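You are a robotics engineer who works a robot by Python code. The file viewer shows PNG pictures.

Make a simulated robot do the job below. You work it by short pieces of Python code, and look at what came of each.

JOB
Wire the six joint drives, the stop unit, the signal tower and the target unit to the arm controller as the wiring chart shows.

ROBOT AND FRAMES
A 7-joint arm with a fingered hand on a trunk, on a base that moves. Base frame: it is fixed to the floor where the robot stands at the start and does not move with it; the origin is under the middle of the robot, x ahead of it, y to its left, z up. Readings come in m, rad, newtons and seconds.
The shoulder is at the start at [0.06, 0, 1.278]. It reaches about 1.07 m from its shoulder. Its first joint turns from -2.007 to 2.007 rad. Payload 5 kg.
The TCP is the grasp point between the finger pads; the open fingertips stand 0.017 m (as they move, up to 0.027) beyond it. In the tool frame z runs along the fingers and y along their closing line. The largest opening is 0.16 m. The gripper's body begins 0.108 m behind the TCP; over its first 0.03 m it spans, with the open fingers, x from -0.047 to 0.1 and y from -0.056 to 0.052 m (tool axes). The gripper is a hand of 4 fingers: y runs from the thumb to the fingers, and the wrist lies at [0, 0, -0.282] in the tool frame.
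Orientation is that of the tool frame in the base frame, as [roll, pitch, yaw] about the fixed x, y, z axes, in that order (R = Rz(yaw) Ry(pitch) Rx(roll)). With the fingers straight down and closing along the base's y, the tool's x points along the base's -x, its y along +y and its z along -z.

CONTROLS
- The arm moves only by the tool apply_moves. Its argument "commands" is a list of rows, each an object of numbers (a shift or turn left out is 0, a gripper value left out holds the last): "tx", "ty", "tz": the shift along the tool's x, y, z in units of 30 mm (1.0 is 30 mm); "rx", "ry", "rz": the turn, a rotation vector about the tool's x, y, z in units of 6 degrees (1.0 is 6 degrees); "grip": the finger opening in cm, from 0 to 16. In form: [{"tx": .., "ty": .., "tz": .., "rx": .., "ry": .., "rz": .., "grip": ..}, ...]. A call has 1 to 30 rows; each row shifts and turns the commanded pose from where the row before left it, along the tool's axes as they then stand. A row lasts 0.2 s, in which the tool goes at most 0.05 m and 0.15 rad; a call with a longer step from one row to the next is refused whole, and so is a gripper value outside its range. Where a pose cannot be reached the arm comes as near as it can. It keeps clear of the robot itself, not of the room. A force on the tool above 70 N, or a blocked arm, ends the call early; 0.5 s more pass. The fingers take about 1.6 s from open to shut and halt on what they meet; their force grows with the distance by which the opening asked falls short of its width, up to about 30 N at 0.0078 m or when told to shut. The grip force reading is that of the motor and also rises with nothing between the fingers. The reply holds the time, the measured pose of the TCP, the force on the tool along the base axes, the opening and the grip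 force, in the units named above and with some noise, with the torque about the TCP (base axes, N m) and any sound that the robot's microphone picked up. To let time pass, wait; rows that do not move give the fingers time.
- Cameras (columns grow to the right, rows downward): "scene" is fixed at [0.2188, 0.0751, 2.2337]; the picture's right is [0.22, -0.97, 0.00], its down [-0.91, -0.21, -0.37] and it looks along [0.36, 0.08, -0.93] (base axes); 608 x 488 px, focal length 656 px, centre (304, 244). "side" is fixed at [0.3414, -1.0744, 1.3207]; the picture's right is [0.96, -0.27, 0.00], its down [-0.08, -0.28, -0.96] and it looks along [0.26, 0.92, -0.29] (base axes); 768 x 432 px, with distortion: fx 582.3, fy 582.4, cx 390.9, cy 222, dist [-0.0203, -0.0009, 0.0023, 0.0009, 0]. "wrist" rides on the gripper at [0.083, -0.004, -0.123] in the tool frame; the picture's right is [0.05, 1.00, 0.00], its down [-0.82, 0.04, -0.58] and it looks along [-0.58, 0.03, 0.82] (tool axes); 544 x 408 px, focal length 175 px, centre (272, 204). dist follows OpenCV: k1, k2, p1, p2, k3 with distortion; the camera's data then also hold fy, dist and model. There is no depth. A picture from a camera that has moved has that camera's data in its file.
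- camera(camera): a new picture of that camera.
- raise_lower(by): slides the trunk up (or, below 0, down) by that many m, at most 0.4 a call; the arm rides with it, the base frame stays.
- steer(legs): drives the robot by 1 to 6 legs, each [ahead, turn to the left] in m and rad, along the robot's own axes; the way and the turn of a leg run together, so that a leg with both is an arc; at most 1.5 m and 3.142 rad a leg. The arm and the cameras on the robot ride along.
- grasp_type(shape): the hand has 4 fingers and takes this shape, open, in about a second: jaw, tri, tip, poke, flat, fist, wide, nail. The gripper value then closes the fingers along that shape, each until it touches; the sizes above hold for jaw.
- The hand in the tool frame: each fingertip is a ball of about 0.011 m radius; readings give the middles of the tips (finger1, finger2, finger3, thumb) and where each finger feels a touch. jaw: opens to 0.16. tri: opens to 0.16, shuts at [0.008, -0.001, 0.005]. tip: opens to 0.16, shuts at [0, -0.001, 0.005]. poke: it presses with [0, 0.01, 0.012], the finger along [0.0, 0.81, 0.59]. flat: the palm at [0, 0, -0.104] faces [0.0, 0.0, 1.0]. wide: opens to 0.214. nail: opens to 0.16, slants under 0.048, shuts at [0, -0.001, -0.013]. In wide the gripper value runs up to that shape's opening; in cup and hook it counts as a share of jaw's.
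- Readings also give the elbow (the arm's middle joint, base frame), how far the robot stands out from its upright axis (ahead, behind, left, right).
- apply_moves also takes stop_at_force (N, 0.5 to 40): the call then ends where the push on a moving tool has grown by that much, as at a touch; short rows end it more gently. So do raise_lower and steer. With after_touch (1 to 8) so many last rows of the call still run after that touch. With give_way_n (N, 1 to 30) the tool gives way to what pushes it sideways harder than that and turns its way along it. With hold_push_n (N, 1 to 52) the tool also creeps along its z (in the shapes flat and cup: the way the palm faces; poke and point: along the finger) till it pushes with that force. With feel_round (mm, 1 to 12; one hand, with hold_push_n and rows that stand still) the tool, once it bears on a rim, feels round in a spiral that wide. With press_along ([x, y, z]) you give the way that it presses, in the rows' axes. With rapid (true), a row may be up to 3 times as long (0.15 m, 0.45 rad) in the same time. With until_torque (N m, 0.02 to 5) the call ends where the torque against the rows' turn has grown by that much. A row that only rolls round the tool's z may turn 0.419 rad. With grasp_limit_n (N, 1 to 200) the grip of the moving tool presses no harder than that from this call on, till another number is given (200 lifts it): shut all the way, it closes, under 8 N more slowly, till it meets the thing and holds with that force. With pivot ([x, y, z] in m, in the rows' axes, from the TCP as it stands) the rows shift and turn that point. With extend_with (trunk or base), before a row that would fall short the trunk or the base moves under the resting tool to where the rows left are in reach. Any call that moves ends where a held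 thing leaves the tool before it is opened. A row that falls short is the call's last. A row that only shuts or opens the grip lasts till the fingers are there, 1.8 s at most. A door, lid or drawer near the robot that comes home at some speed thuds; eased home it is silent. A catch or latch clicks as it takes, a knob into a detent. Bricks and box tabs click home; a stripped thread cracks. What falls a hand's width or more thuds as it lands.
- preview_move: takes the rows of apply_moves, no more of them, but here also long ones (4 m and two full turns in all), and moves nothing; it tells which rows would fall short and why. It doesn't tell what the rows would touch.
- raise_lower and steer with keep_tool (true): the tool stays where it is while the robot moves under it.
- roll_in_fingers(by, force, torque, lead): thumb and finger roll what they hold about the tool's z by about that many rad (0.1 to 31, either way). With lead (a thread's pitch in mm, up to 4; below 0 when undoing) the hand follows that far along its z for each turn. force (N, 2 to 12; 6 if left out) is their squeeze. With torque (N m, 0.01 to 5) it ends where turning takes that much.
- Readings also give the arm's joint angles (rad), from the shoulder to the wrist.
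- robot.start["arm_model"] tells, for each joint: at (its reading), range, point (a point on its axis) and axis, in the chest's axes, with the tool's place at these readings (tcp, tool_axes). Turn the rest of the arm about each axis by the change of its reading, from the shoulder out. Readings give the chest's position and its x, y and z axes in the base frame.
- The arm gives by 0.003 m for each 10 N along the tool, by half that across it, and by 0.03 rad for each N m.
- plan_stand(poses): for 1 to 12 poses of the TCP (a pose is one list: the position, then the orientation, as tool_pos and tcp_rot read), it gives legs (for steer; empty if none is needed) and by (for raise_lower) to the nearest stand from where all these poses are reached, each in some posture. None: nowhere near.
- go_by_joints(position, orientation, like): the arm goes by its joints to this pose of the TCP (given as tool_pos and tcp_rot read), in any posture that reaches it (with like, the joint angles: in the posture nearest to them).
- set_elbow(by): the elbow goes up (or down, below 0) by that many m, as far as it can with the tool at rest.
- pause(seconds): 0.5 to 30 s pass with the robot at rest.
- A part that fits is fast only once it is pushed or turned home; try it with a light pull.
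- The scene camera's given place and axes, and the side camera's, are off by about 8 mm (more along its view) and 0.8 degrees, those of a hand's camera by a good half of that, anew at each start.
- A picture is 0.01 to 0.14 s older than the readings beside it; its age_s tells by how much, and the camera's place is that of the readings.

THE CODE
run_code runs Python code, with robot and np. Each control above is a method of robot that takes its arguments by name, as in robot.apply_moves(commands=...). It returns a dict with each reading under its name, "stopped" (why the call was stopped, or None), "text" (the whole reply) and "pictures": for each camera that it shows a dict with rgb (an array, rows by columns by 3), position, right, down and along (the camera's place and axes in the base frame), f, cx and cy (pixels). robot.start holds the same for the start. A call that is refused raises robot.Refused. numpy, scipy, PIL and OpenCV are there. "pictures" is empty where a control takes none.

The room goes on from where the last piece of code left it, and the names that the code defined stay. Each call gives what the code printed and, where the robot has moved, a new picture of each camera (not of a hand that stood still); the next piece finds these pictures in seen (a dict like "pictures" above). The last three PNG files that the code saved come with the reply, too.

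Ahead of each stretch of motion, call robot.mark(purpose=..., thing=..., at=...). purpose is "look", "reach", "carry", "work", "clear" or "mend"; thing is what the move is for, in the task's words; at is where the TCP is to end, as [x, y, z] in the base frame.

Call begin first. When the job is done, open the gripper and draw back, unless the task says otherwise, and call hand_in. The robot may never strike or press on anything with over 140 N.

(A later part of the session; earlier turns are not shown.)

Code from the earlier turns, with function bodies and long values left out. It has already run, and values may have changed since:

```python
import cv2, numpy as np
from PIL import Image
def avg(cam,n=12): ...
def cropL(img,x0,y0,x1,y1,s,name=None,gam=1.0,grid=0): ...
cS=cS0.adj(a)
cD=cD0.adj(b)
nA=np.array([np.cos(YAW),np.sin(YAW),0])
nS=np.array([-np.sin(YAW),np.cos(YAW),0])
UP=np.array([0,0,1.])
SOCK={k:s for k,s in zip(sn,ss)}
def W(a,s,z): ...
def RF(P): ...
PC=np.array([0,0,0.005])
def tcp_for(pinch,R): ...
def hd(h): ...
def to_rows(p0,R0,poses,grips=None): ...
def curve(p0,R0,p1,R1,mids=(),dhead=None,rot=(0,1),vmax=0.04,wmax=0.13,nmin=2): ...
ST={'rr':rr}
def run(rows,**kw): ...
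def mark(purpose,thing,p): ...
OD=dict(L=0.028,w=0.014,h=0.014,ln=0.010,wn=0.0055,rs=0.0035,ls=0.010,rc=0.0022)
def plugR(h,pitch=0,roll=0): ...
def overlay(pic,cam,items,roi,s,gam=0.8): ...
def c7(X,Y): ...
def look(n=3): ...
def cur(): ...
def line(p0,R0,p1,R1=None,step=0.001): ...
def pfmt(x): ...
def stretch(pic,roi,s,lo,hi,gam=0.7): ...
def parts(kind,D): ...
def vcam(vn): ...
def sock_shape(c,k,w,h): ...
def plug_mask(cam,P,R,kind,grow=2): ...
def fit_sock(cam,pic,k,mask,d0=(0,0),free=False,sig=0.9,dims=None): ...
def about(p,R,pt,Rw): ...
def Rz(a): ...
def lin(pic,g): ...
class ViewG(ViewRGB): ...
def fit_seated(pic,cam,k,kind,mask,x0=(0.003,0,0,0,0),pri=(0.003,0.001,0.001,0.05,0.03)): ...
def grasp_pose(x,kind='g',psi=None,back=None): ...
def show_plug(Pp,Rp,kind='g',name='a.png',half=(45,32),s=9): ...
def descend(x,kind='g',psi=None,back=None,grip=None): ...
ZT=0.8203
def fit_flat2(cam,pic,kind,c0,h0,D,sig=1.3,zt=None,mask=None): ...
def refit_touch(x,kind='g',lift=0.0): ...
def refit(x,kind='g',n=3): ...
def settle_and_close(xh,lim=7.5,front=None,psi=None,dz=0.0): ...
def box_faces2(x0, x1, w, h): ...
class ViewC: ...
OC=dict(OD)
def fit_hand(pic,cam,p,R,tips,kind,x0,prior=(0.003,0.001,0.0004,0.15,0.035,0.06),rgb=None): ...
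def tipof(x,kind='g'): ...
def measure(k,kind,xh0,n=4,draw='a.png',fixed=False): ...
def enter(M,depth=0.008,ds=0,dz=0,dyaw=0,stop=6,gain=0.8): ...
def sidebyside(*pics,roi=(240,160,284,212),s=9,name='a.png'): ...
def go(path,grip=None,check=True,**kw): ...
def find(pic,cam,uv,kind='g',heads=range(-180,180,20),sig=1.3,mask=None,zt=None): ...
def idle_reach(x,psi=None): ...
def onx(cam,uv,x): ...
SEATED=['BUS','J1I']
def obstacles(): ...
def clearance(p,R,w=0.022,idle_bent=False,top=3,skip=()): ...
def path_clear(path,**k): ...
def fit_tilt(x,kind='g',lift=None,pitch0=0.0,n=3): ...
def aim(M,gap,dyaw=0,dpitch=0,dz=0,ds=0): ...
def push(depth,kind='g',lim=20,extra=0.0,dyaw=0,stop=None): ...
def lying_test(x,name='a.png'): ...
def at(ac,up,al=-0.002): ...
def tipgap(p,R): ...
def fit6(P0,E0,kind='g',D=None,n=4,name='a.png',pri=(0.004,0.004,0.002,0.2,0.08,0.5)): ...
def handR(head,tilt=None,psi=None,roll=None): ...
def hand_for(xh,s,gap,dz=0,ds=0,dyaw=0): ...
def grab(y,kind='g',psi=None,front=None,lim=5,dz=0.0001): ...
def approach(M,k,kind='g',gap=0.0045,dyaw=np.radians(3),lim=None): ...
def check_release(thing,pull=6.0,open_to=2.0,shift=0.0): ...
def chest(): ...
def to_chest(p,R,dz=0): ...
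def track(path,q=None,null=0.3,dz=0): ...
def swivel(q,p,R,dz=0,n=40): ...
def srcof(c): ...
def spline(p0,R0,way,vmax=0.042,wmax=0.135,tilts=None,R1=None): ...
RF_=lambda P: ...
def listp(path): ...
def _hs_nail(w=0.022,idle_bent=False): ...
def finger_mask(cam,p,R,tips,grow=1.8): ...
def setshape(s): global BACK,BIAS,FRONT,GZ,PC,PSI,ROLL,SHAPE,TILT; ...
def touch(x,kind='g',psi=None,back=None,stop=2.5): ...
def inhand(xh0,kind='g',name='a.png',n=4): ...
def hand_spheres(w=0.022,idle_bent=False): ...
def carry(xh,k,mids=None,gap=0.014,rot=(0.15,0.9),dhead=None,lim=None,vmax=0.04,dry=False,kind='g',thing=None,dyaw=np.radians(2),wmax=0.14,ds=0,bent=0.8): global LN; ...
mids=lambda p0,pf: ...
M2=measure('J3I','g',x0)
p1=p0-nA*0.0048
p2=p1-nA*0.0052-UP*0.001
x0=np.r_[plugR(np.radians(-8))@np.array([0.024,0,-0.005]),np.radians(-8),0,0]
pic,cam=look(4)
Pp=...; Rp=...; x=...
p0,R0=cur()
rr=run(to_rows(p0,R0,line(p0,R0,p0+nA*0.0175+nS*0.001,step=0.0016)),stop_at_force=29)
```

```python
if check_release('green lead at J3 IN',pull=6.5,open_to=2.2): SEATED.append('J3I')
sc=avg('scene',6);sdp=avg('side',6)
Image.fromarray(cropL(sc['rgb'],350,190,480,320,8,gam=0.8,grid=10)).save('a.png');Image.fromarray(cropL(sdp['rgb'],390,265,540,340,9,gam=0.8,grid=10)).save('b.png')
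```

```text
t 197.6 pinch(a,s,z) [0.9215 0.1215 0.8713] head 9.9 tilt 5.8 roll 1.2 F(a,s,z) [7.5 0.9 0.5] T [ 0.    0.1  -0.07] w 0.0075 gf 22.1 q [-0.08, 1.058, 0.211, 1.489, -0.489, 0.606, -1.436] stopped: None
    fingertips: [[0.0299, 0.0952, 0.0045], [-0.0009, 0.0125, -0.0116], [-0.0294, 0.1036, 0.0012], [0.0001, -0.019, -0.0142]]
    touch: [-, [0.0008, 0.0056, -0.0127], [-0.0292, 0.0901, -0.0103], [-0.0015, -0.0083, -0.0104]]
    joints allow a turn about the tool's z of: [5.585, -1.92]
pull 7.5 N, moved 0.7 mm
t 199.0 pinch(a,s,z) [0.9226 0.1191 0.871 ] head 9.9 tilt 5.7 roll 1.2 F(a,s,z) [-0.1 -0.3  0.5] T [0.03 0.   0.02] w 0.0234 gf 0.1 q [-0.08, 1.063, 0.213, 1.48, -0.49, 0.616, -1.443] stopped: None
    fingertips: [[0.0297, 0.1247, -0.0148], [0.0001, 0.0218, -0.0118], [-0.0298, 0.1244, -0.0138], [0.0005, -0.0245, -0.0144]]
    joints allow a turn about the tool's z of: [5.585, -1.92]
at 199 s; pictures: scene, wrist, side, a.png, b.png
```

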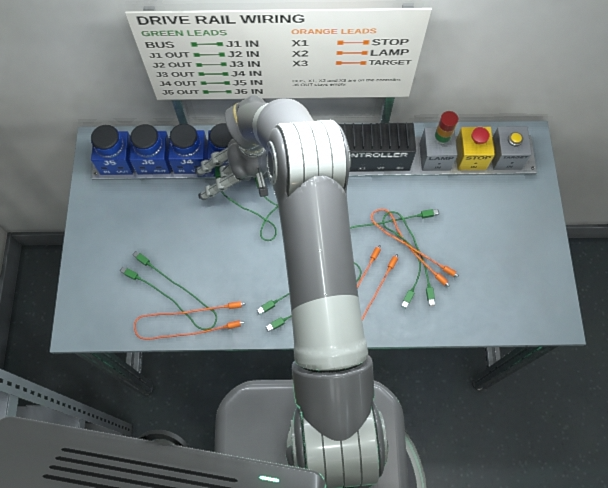

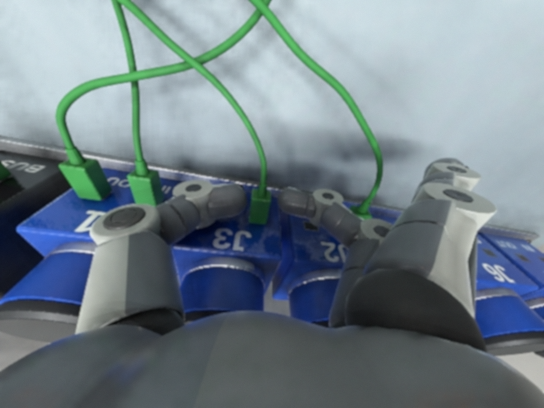

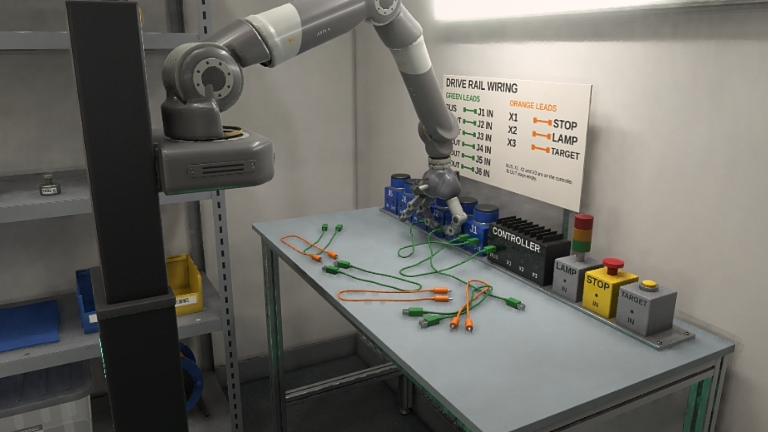

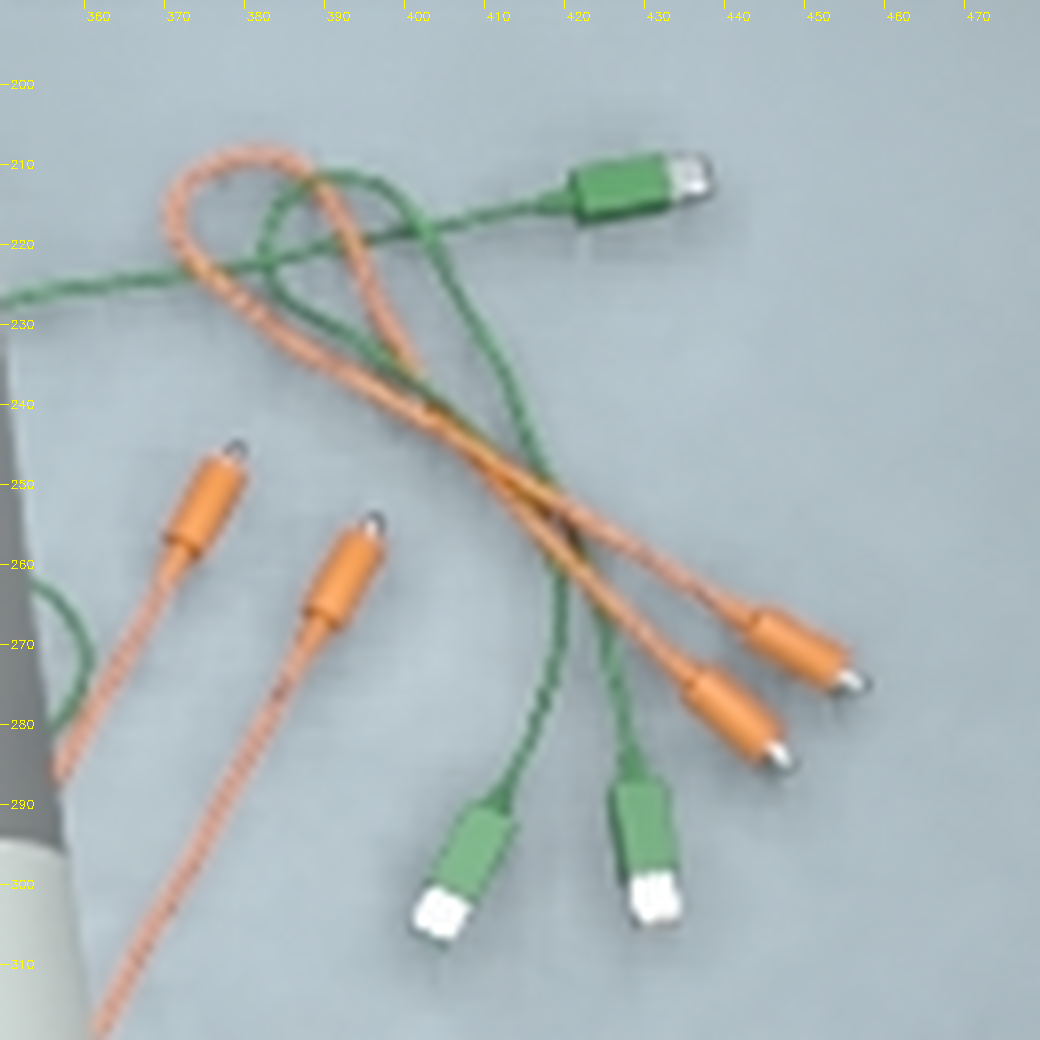

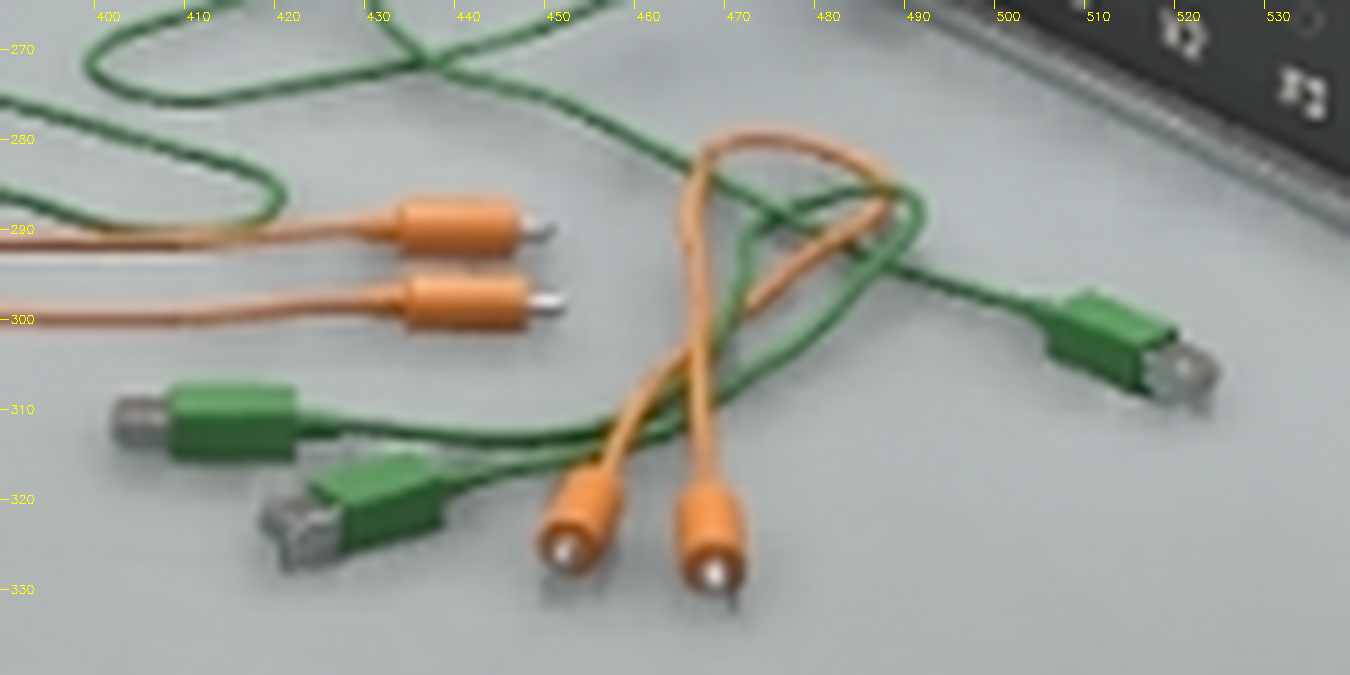

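```python
from scipy.interpolate import splprep,splev
def dense(pts,n=200):
    pts=np.array(pts,float);tck,u=splprep(pts.T,s=0,k=min(3,len(pts)-1));return np.array(splev(np.linspace(0,1,n),tck)).T
S_=lambda P:[(350+x/8-0.5,190+y/8-0.5) for x,y in P];D_=lambda P:[(390+x/9-0.5,265+y/9-0.5) for x,y in P]
def heights(ps,pd,nm):
    cd=dense(D_(pd));print(nm)
    for uv in S_(ps):
        zs=np.arange(0,0.04,0.0005);d=[np.min(np.linalg.norm(cd-cD.proj(cS.onz(np.array(uv),ZT+z)),axis=1)) for z in zs];i=int(np.argmin(d))
        ok=zs[np.array(d)<d[i]+0.5];print('  ',np.round(uv,0),RF(cS.onz(np.array(uv),ZT+zs[i]))[:2].round(3),'h %.1f (%.0f..%.0f) d %.1f'%(zs[i]*1000,ok.min()*1000,ok.max()*1000,d[i]))
heights([(625,730),(600,610),(545,480),(505,370),(455,290),(425,232),(390,190),(340,176),(290,195),(265,250),(280,295),(350,335),(400,375)],[(450,485),(560,458),(680,420),(760,370),(830,318),(885,260),(920,215),(900,190),(850,192),(790,212),(748,240),(742,290),(720,350)],'gC')
heights([(720,605),(600,530),(430,420),(300,352),(215,285),(175,220),(200,170),(260,152),(315,180),(350,235),(385,320),(415,370)],[(708,470),(700,380),(697,290),(692,220),(708,160),(770,138),(840,155),(888,195),(860,225),(800,265),(750,303)],'oA')
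heights([(20,298),(120,280),(230,268),(320,250),(470,220),(530,207)],[(470,75),(560,102),(650,148),(740,192),(830,235),(930,278),(1030,308)],'gA')
Q={}
for k,uv,kind,h in(('gA1',(427,213),'g',-82),('gCa',(409,295),'g',152),('gCb',(430,294),'g',-175),('oAa',(449,271),'o',-115),('oAb',(441,279),'o',-132),('oB1',(375,252),'o',-29),('oB2',(392,261),'o',-31)):
    print(k,end=' ');Q[k]=(kind,find(sc,cS,uv,kind,heads=[h]))
```

```text
gC
   [428. 281.] [ 0.673 -0.264] h 6.5 (5..8) d 0.2
   [424. 266.] [ 0.71 -0.26] h 4.0 (2..5) d 0.2
   [418. 250.] [ 0.749 -0.248] h 3.0 (2..4) d 0.1
   [413. 236.] [ 0.782 -0.238] h 7.5 (6..36) d 0.2
   [406. 226.] [ 0.797 -0.221] h 30.5 (9..32) d 0.1
   [403. 218.] [ 0.823 -0.217] h 12.5 (12..28) d 0.1
   [398. 213.] [ 0.835 -0.208] h 16.0 (12..20) d 0.2
   [392. 212.] [ 0.84  -0.194] h 13.5 (2..16) d 0.1
   [386. 214.] [ 0.836 -0.18 ] h 9.0 (8..10) d 0.2
   [383. 221.] [ 0.822 -0.172] h 3.0 (2..4) d 0.2
   [384. 226.] [ 0.808 -0.176] h 1.0 (0..2) d 0.1
   [393. 231.] [ 0.793 -0.194] h 7.5 (6..10) d 0.1
   [400. 236.] [ 0.782 -0.209] h 3.5 (0..6) d 0.1
oA
   [440. 265.] [ 0.708 -0.293] h 11.0 (9..15) d 1.0
   [424. 256.] [ 0.732 -0.261] h 9.5 (7..12) d 0.0
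   [403. 242.] [ 0.764 -0.214] h 14.0 (10..18) d 0.0
   [387. 234.] [ 0.789 -0.18 ] h 6.0 (2..10) d 0.1
   [376. 225.] [ 0.808 -0.156] h 11.0 (9..12) d 0.1
   [371. 217.] [ 0.828 -0.145] h 11.5 (10..12) d 0.1
   [374. 211.] [ 0.844 -0.154] h 10.5 (9..12) d 0.1
   [382. 208.] [ 0.854 -0.173] h 1.5 (0..9) d 0.1
   [389. 212.] [ 0.841 -0.187] h 8.5 (8..18) d 0.1
   [393. 219.] [ 0.824 -0.196] h 7.5 (7..32) d 0.1
   [398. 230.] [ 0.799 -0.205] h 5.0 (4..40) d 0.1
   [401. 236.] [ 0.783 -0.213] h 5.0 (4..40) d 0.1
gA
   [352. 227.] [ 0.805 -0.1  ] h 10.5 (9..12) d 0.0
   [364. 224.] [ 0.811 -0.129] h 8.0 (6..10) d 0.1
   [378. 223.] [ 0.814 -0.161] h 7.5 (5..9) d 0.1
   [390. 221.] [ 0.821 -0.188] h 4.5 (3..7) d 0.1
   [408. 217.] [ 0.83  -0.232] h 4.5 (4..6) d 0.0
   [416. 215.] [ 0.833 -0.249] h 6.5 (6..8) d 0.1
gA1 found [ 0.8366 -0.2754] head -82.1 err 0.54
gCa found [ 0.6369 -0.2176] head 150.1 err 0.59
gCb found [ 0.6432 -0.2658] head -177.3 err 0.56
oAa found [ 0.6964 -0.3142] head -123.9 err 2.42
oAb found [ 0.6766 -0.2945] head -136.7 err 1.24
oB1 found [ 0.7408 -0.1497] head -29.4 err 0.50
oB2 found [ 0.7184 -0.1874] head -30.4 err 0.50
at 199 s; pictures: none, as the robot has not moved
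```

```python
p0,R0=cur()
path=spline(p0,R0,[(0.905,0.119,0.915,9),(0.84,0.07,0.975,-15),(0.77,-0.08,0.985,-60)],tilts=[6,5,3],vmax=0.046,wmax=0.14)
print(len(path),[clearance(p,R,top=1)[0] for p,R in path[:4]])
xo=Q['oAa'][1]
mark('clear','green lead at J3 IN',path[-1][0])
rr=go(path)
mark('mend','orange lead lying over the green leads, top plug',np.r_[xo[:2],ZT+0.015])
rr=robot.grasp_type(shape='tip');ST['rr']=rr;setshape('tip');TILT=np.radians(3);GZ=0.0144
p0,R0=cur();pg,Rg=grasp_pose(xo,'o',psi=0,back=0.003);p1=pg+UP*0.045
path=curve(p0,R0,p1,Rg,mids=[np.r_[p1[:2],p0[2]]],vmax=0.04,wmax=0.125);print(len(path))
rows=to_rows(p0,R0,path,[2.4]*len(path));print(robot.preview_move(commands=rows)['text'][:60])
rr=run(rows)
pic,cam=look(5);Image.fromarray(cropL(pic['rgb'],190,90,340,215,7,gam=0.8,grid=10)).save('a.png')
```

```text
12 [(7.5, 'thumbk1', 'J3'), (25.4, 'thumbk1', 'J3'), (40.7, 'idle_front', 'J2cap'), (44.3, 'idle_front', 'J2cap')]
t 201.9 pinch(a,s,z) [ 0.7685 -0.0799  0.9833] head -60.1 tilt 2.8 roll 1.3 F(a,s,z) [ 0.5 -0.8 -0.5] T [0.01 0.01 0.02] w 0.0233 gf 0.0 q [0.042, 0.579, -0.063, 2.084, -0.108, 0.501, -0.757] stopped: None
    fingertips: [[0.0297, 0.1247, -0.0148], [0.0001, 0.0218, -0.0118], [-0.0302, 0.1243, -0.015], [0.0005, -0.0245, -0.0144]]
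    joints allow a turn about the tool's z of: [5.061, -2.967]
11
every row is in reach
fingertips at the last pose, as now be
t 205.5 pinch(a,s,z) [ 0.7007 -0.3122  0.8786] head -123.6 tilt 3.1 roll -0.7 F(a,s,z) [-0.1  0.9 -0.9] T [-0.02  0.01  0.  ] w 0.0265 gf 0.0 q [0.342, 0.846, -0.288, 1.934, 0.274, 0.494, -0.442] stopped: None
    fingertips: [[0.0297, 0.1215, -0.0121], [0.0, 0.0189, 0.0056], [-0.0298, 0.1257, -0.0149], [-0.0003, -0.0268, 0.0039]]
    joints allow a turn about the tool's z of: [4.363, -3.665]
at 205 s; pictures: scene, wrist, side, a.png
```

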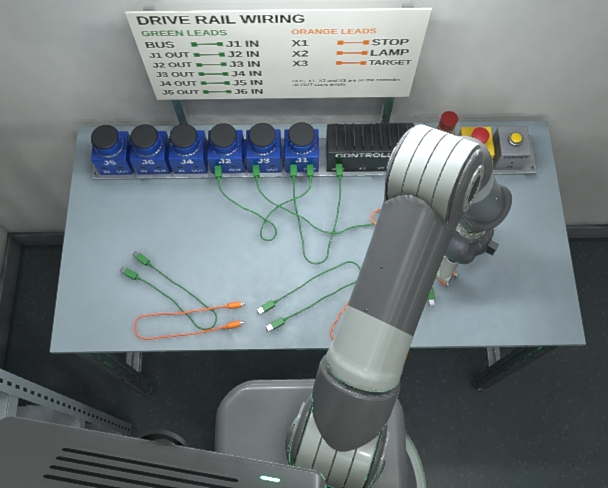

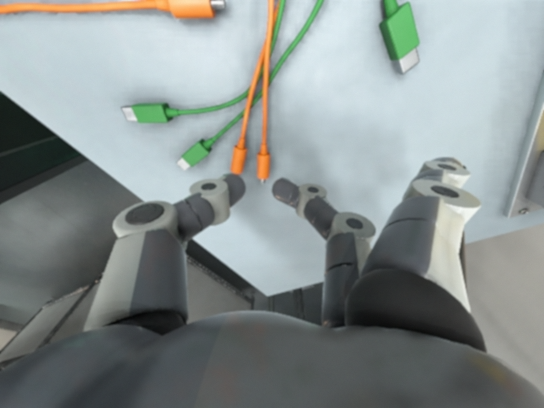

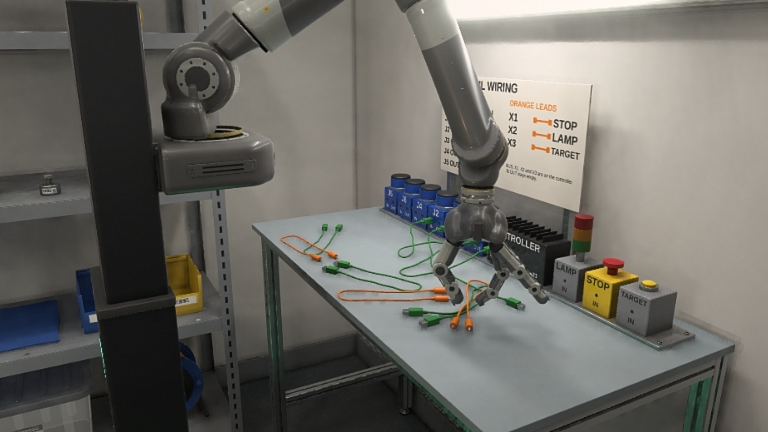

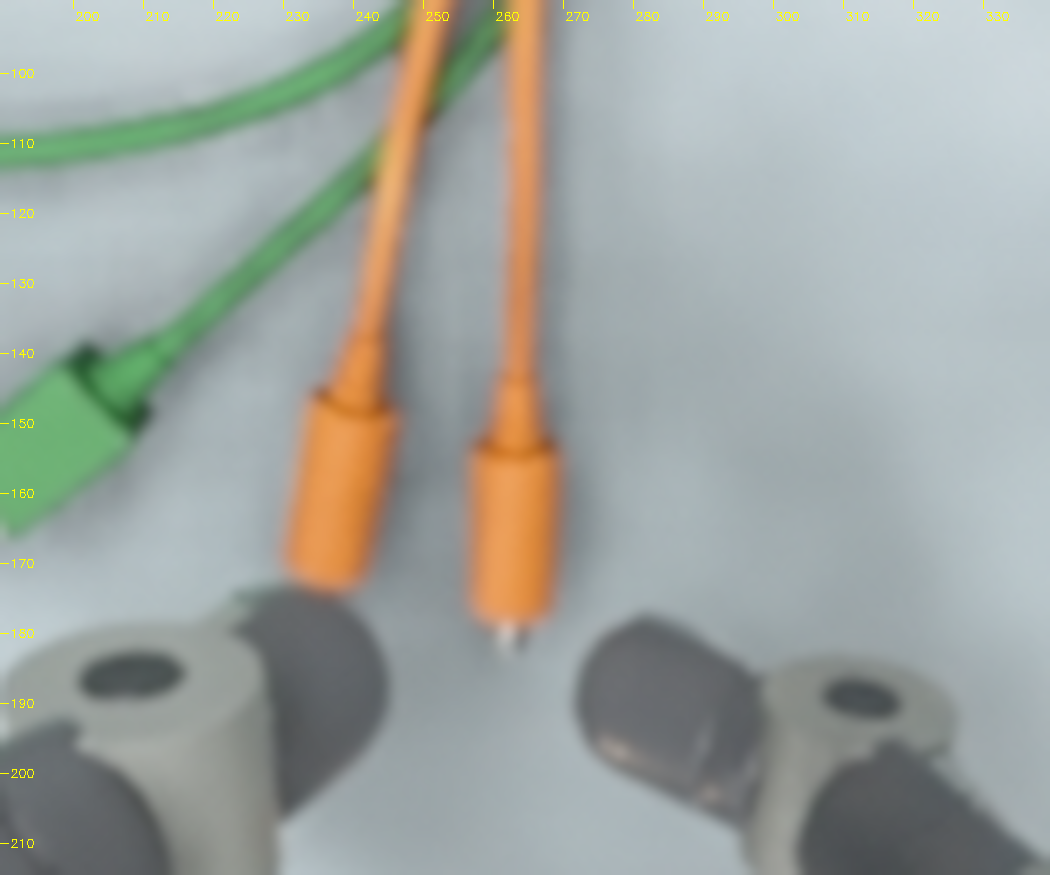

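```python
pic,cam=look(6);print(OC,OD)
xa,Pp=refit(xo,'o');ya,xh=fit_tilt(xa,'o');A_=ST['plug']
xb_,Pp=refit(Q['oAb'][1],'o');yb_,xh=fit_tilt(xb_,'o');B_=ST['plug']
x2=Q['oB2'][1];P2=np.r_[x2[:2],ZT+0.0068]+hd(x2[2])*0.0135
Image.fromarray(overlay(pic,cam,[(*A_,parts('o',OD)),(*B_,parts('o',OD))],(222,130,282,190),12,gam=0.8)).save('a.png')
Image.fromarray(np.vstack([cropL(pic['rgb'],140,0,240,30,10,gam=0.8),overlay(pic,cam,[(P2,plugR(x2[2]),parts('o',OD))],(140,0,240,30),10,gam=0.8)])).save('b.png')
Image.fromarray(cropL(pic['rgb'],100,0,440,200,3,gam=0.8)).save('c.png')
```

```text
{'L': 0.027, 'w': 0.0136, 'h': 0.0136, 'ln': 0.01, 'wn': 0.0055, 'rs': 0.0035, 'ls': 0.01, 'rc': 0.0022} {'L': 0.027, 'w': 0.0136, 'h': 0.0136, 'ln': 0.01, 'wn': 0.0055, 'rs': 0.0035, 'ls': 0.01, 'rc': 0.0022}
plug [ 0.6967 -0.314 ] head -124.7 err 1.29 front rel pinch [ 16.6  -2.2 -52.1]
plug [ 0.6978 -0.3125  0.8203] head -124.8 pitch -11.3 roll 0.0 | rel. hand yaw -0.8 along 14.8 across -2.0 up -52.0 err 2.79
plug [ 0.6777 -0.2946] head -137.2 err 1.12 front rel pinch [ 10.7 -31.7 -52.4]
plug [ 0.6784 -0.2947  0.8203] head -135.1 pitch 4.1 roll 0.0 | rel. hand yaw -11.2 along 16.3 across -28.0 up -50.5 err 2.80
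at 205 s; pictures: a.png, b.png, c.png
```

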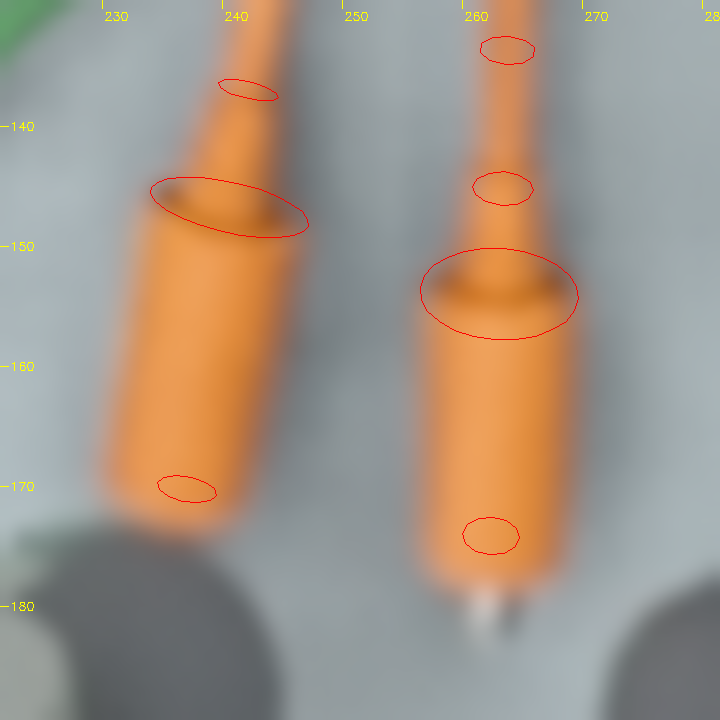

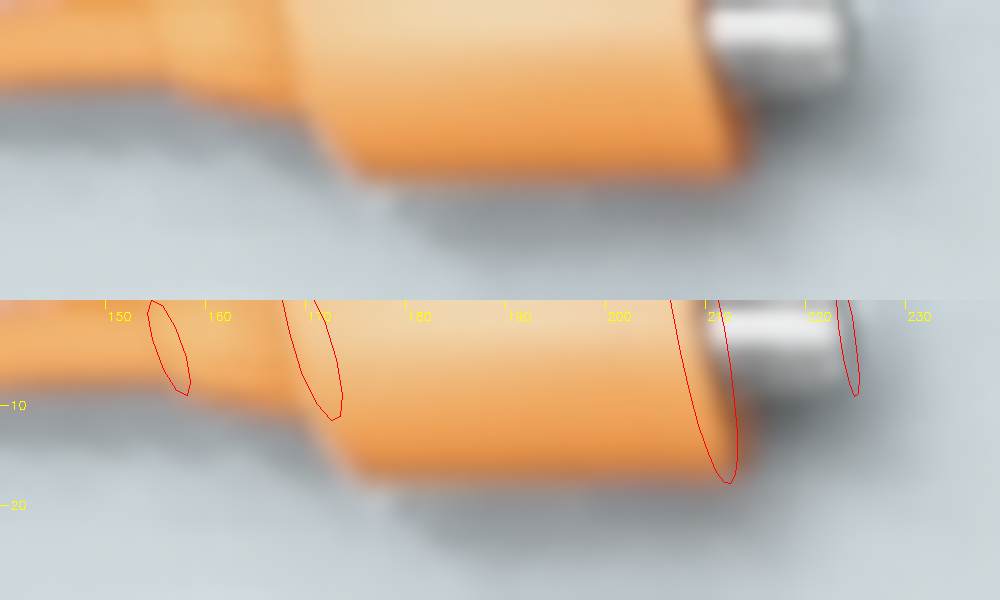

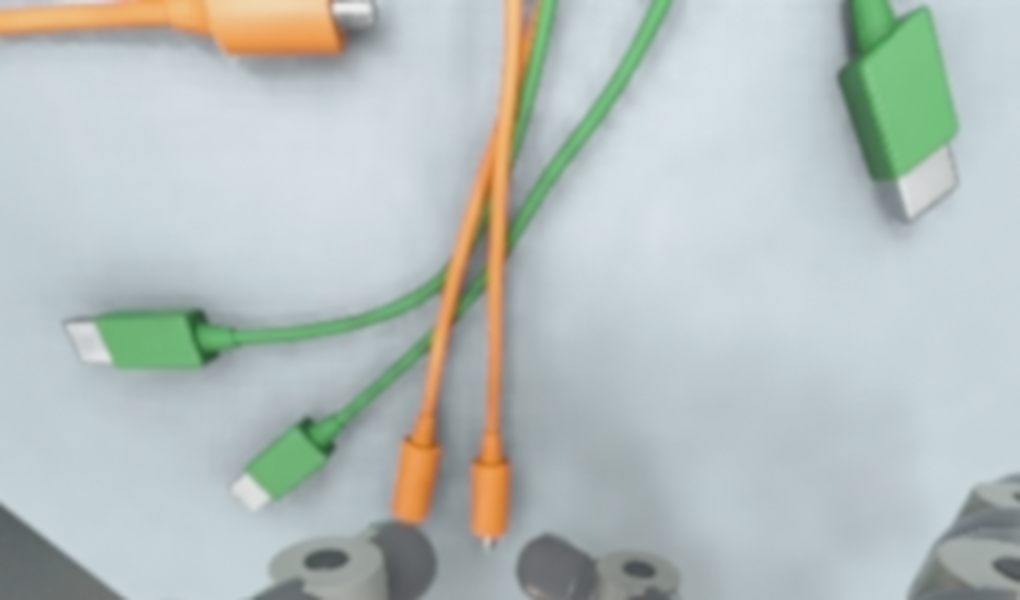

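```python
xa=np.r_[xa[:2],xa[2]];ey=np.cross(UP,hd(xa[2]))
pg,Rg=grasp_pose(np.r_[xa[:2]+ey[:2]*0.0075,xa[2]],'o',psi=0,back=0.001);p0,R0=cur()
ps=curve(p0,R0,pg+UP*0.011,Rg,vmax=0.016)
rr=run(to_rows(p0,R0,ps,[2.2]*len(ps)))
p0,R0=cur()
rr=run(to_rows(p0,R0,line(p0,R0,pg-UP*0.003,Rg,step=0.0016)),stop_at_force=2.5)
xa2,Pp=refit(np.r_[xa[:2]+ey[:2]*0.003,xa[2]],'o');print(RF(ST['p']+ST['R']@PC))
Image.fromarray(cropL(ST['pic']['rgb'],200,130,330,230,7,gam=0.7,grid=10)).save('a.png')
```

```text
t 206.8 pinch(a,s,z) [ 0.7029 -0.3174  0.8474] head -124.7 tilt 2.8 roll -0.4 F(a,s,z) [-0.5  0.2  0.6] T [0.02 0.01 0.01] w 0.022 gf 0.1 q [0.379, 0.922, -0.253, 1.895, 0.309, 0.442, -0.435] stopped: None
    fingertips: [[0.0298, 0.1239, -0.0149], [0.0, 0.0208, 0.0065], [-0.0298, 0.1257, -0.0149], [-0.0002, -0.0241, 0.0035]]
    joints allow a turn about the tool's z of: [4.363, -3.665]
t 209.2 pinch(a,s,z) [ 0.7024 -0.3164  0.8341] head -124.7 tilt 2.8 roll -0.4 F(a,s,z) [-1.   0.7  1.2] T [0.02 0.05 0.01] w 0.0212 gf 0.0 q [0.387, 0.948, -0.243, 1.883, 0.319, 0.422, -0.433] stopped: stopped in row 10: the force on the tool changed by as much as was asked; the commanded pose now lies on the row's line, as far along as the tool got
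    fingertips: [[0.0298, 0.1239, -0.0149], [0.0, 0.0208, 0.0065], [-0.0298, 0.1257, -0.0149], [-0.0002, -0.0241, 0.0035]]
    touch: [-, -, -, [0.0055, -0.0238, 0.0164]]
    joints allow a turn about the tool's z of: [4.363, -3.665]
    stopped in row 10: the force on the tool changed by as much as was asked; the commanded pose now lies on the row's line, as far along as the tool got
plug [ 0.6965 -0.3144] head -123.5 err 1.33 front rel pinch [15.2 -6.  -7.7]
[ 0.7026 -0.3166  0.8348]
at 209 s; pictures: scene, wrist, side, a.png
```

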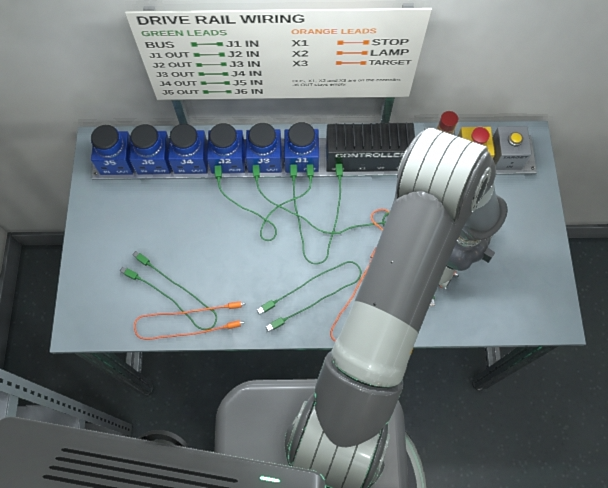

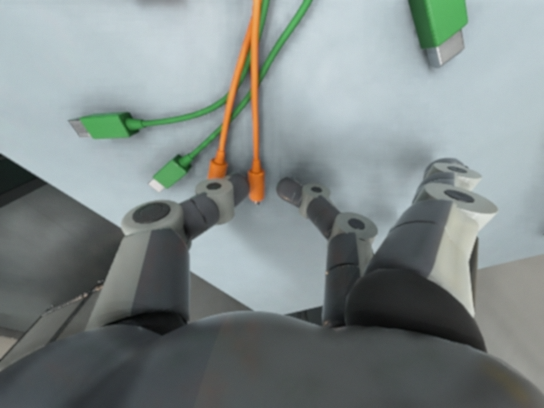

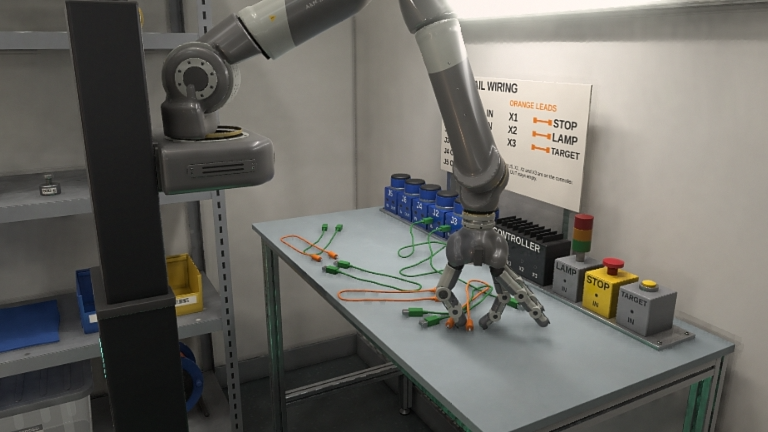

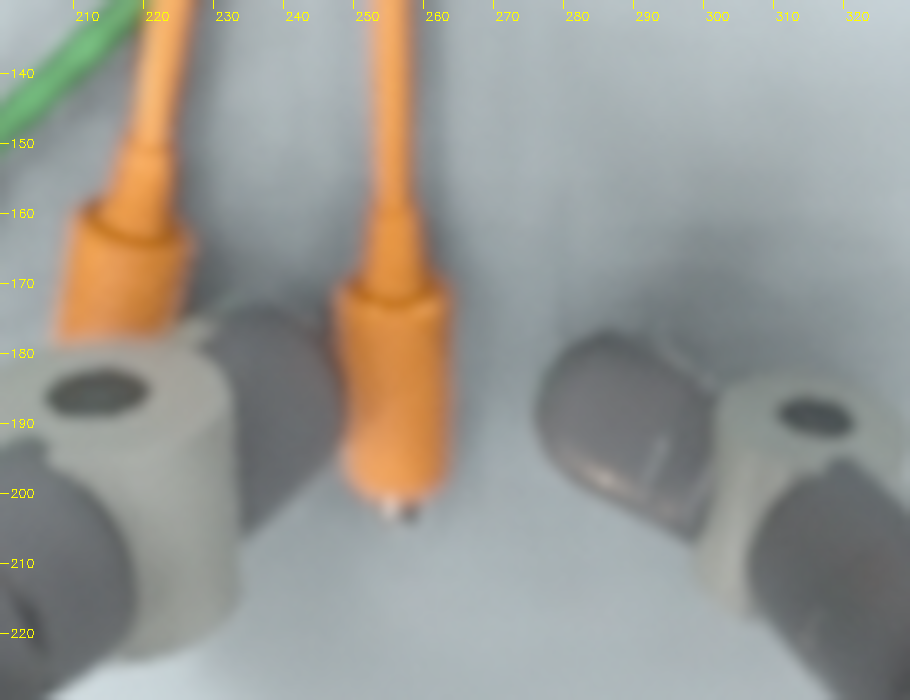

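```python
p0,R0=cur();ey=np.cross(UP,hd(xa2[2]))
pg,Rg=grasp_pose(np.r_[xa2[:2]+ey[:2]*0.0045,xa2[2]],'o',psi=np.radians(8),back=0.007);pg[2]=p0[2]+0.0001
rr=run(to_rows(p0,R0,line(p0,R0,pg,Rg,step=0.004))+[dict(grip=0.0),dict()],grasp_limit_n=4.5)
xh=inhand(np.r_[plugR(-0.1)@np.array([0.0205,0,-0.0075]),-0.1,0,0],'o')
```

```text
t 210.9 pinch(a,s,z) [ 0.7059 -0.3119  0.8342] head -115.1 tilt 3.0 roll -0.8 F(a,s,z) [ 1.3 -0.4  1. ] T [ 0.01 -0.02  0.01] w 0.0066 gf 4.6 q [0.396, 0.941, -0.215, 1.89, 0.253, 0.405, -0.525] stopped: None
    mean force: [-0.44, 0.13, 1.02]
    fingertips: [[0.0298, 0.1239, -0.0149], [0.0001, 0.0121, 0.0071], [-0.0298, 0.1257, -0.0149], [-0.0002, -0.0197, 0.0056]]
    touch: [-, [0.0006, 0.0045, 0.0098], -, [-0.0013, -0.0091, 0.0089]]
    joints allow a turn about the tool's z of: [4.538, -3.491]
in hand fwd 15.9 left -4.6 up -5.6 mm, yaw -6.8 pitch -2.7 roll -0.0 tip [25.9 -5.8 -6. ] err 2.71
at 211 s; pictures: scene, wrist, side, a.png
```

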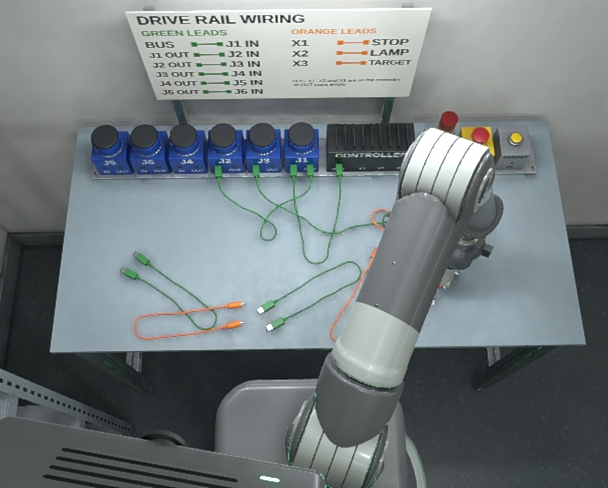

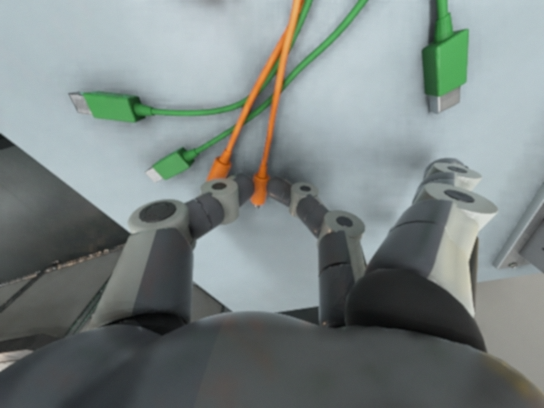

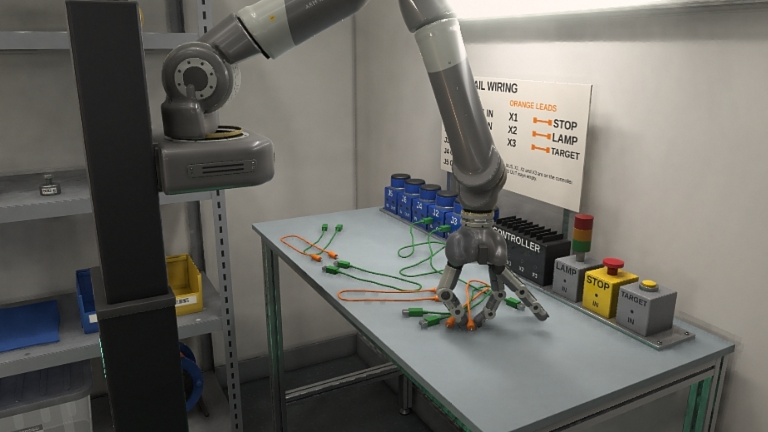

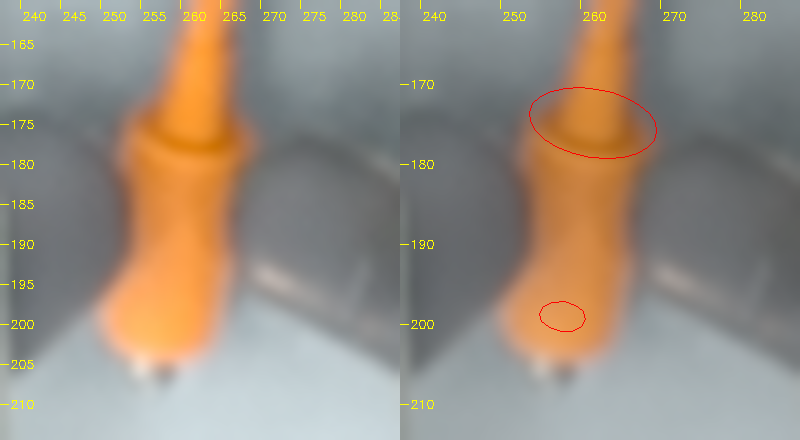

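```python
p0,R0=cur()
path=spline(p0,R0,[(0.712,-0.322,0.85,-110),(0.755,-0.385,0.865,-75)],tilts=[3,3],vmax=0.03)
mark('carry','orange lead to TARGET',tcp_for(W(0.91,SOCK['TARGET'],0.873),path[-1][1]))
rr=go(path)
pic,cam=look(2);Image.fromarray(stretch(pic,(238,160,288,215),8,10,230)).save('a.png')
```

```text
t 211.9 pinch(a,s,z) [ 0.7114 -0.3226  0.8503] head -109.3 tilt 3.0 roll -0.8 F(a,s,z) [0.1 0.7 0.1] T [-0.06  0.   -0.01] w 0.0002 gf 4.2 q [0.417, 0.915, -0.206, 1.873, 0.187, 0.442, -0.597] stopped: stopped in row 3: the held thing left the tool; the commanded pose is now the measured one
    fingertips: [[0.0296, 0.1236, -0.0138], [-0.0006, 0.008, 0.0062], [-0.0299, 0.1243, -0.0137], [0.0, -0.0126, 0.0049]]
    joints allow a turn about the tool's z of: [4.538, -3.316]
    stopped in row 3: the held thing left the tool; the commanded pose is now the measured one
at 212 s; pictures: scene, wrist, side, a.png
```

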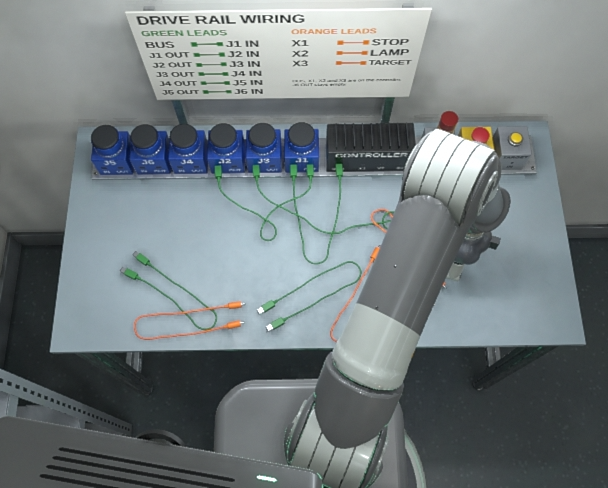

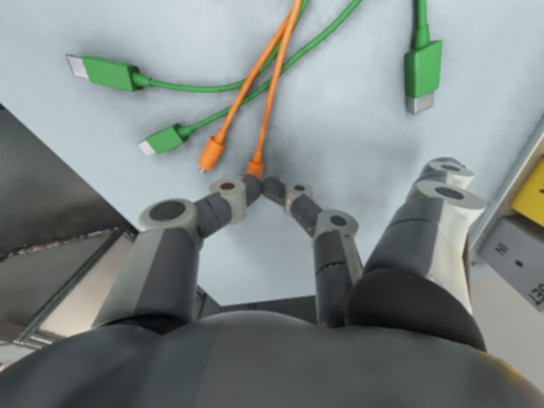

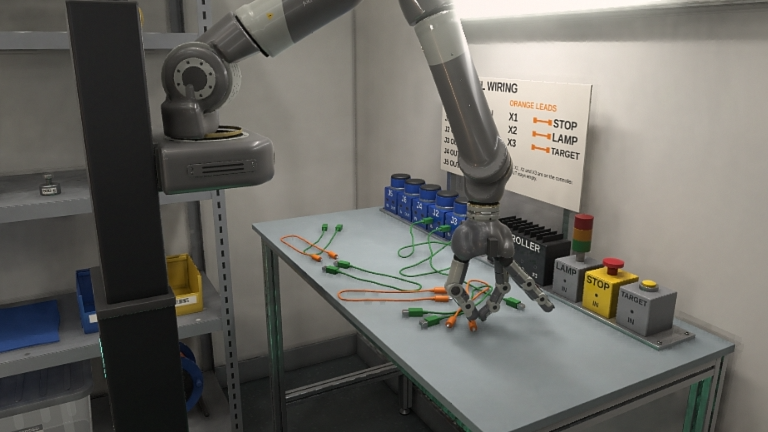

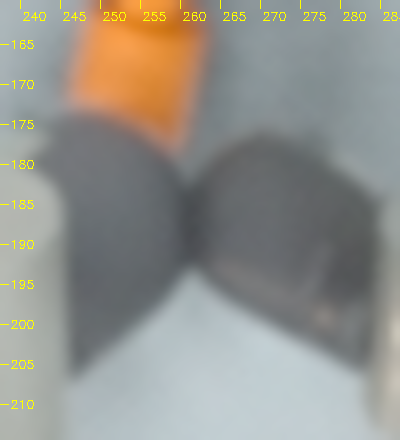

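```python
pic,cam=look(4);mk=finger_mask(cam,ST['p'],ST['R'],ST['rr']['fingertips'])
xa=find(pic,cam,(254,172),'o',heads=[-124],mask=mk);xb_=find(pic,cam,(210,154),'o',heads=[-138],mask=mk)
xcb=find(pic,cam,(165,140),'g',heads=[-177]);xca=find(pic,cam,(107,74),'g',heads=[150]);xa1=find(pic,cam,(422,68),'g',heads=[-82])
Image.fromarray(cropL(pic['rgb'],60,0,460,230,3,gam=0.8)).save('a.png')
```

```text
found [ 0.7023 -0.3188] head -120.4 err 0.71
found [ 0.6727 -0.2885] head -141.7 err 0.65
found [ 0.6438 -0.2662] head -175.4 err 0.68
found [ 0.6358 -0.2178] head 152.4 err 0.98
found [ 0.8395 -0.2756] head -80.6 err 1.37
at 212 s; pictures: a.png
```

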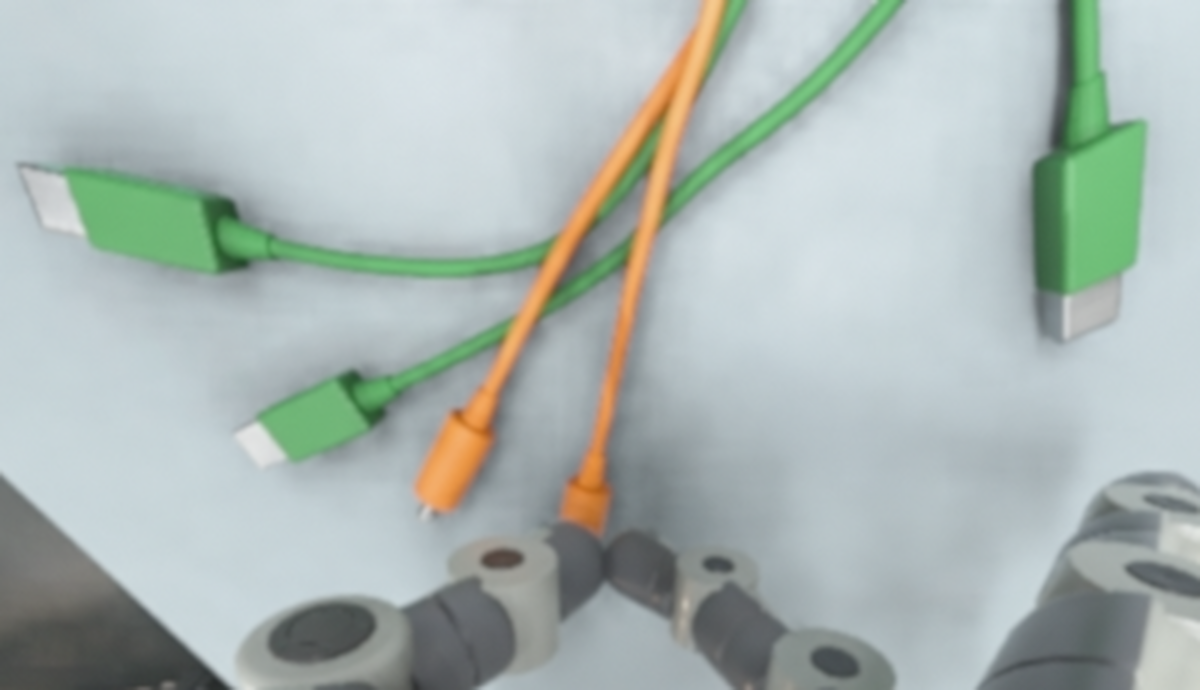

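```python
import inspect
pS=avg('scene',10);pD=avg('side',10);pic,cam=look(6)
cropL(pS['f32'],0,0,608,488,2,'a.png',gam=0.85,grid=50)
cropL(pic['f32'],0,0,544,408,2,'b.png',gam=0.8,grid=50)
cropL(pD['f32'],200,100,768,432,2,'c.png',gam=0.85,grid=50)
print(RF_(ST['p']+ST['R']@PC), ST['rr']['joint angles'])
print(ST['rr']['text'])
```

```text
[ 0.7121 -0.3224  0.8506] [0.417, 0.915, -0.206, 1.873, 0.187, 0.442, -0.597]
clock: 211.9
tool_pos: [0.7672, -0.147, 0.8553]
tcp_rot: [-3.128, 0.052, 1.471]
contact_force: [-0.1, 0.7, 0.1]
torque: [-0.06, -0.01, -0.01]
gripper_width: 0.0002
grip_force: 4.2
shape: tip
fingertips: [[0.0296, 0.1236, -0.0138], [-0.0006, 0.008, 0.0062], [-0.0299, 0.1243, -0.0137], [0.0, -0.0126, 0.0049]]
joint angles: [0.417, 0.915, -0.206, 1.873, 0.187, 0.442, -0.597]
elbow: [0.6218, -0.0217, 1.4831]
joints allow a turn about the tool's z of: [4.538, -3.316]
trunk travel left (down, up): [-0.889, 0.101]
robot x, y, heading: [0.2415, 0.0323, 0.235]
stands out: [0.617, 0.302, 0.345, 0.378]
chest position: [0.2385, 0.0297, 1.2799]
chest axes: [[0.9718, 0.2356, -0.0001], [-0.2356, 0.9718, -0.0007], [-0.0001, 0.0008, 1.0]]
stopped in row 3: the held thing left the tool; the commanded pose is now the measured one
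at 212 s; pictures: a.png, b.png, c.png
```

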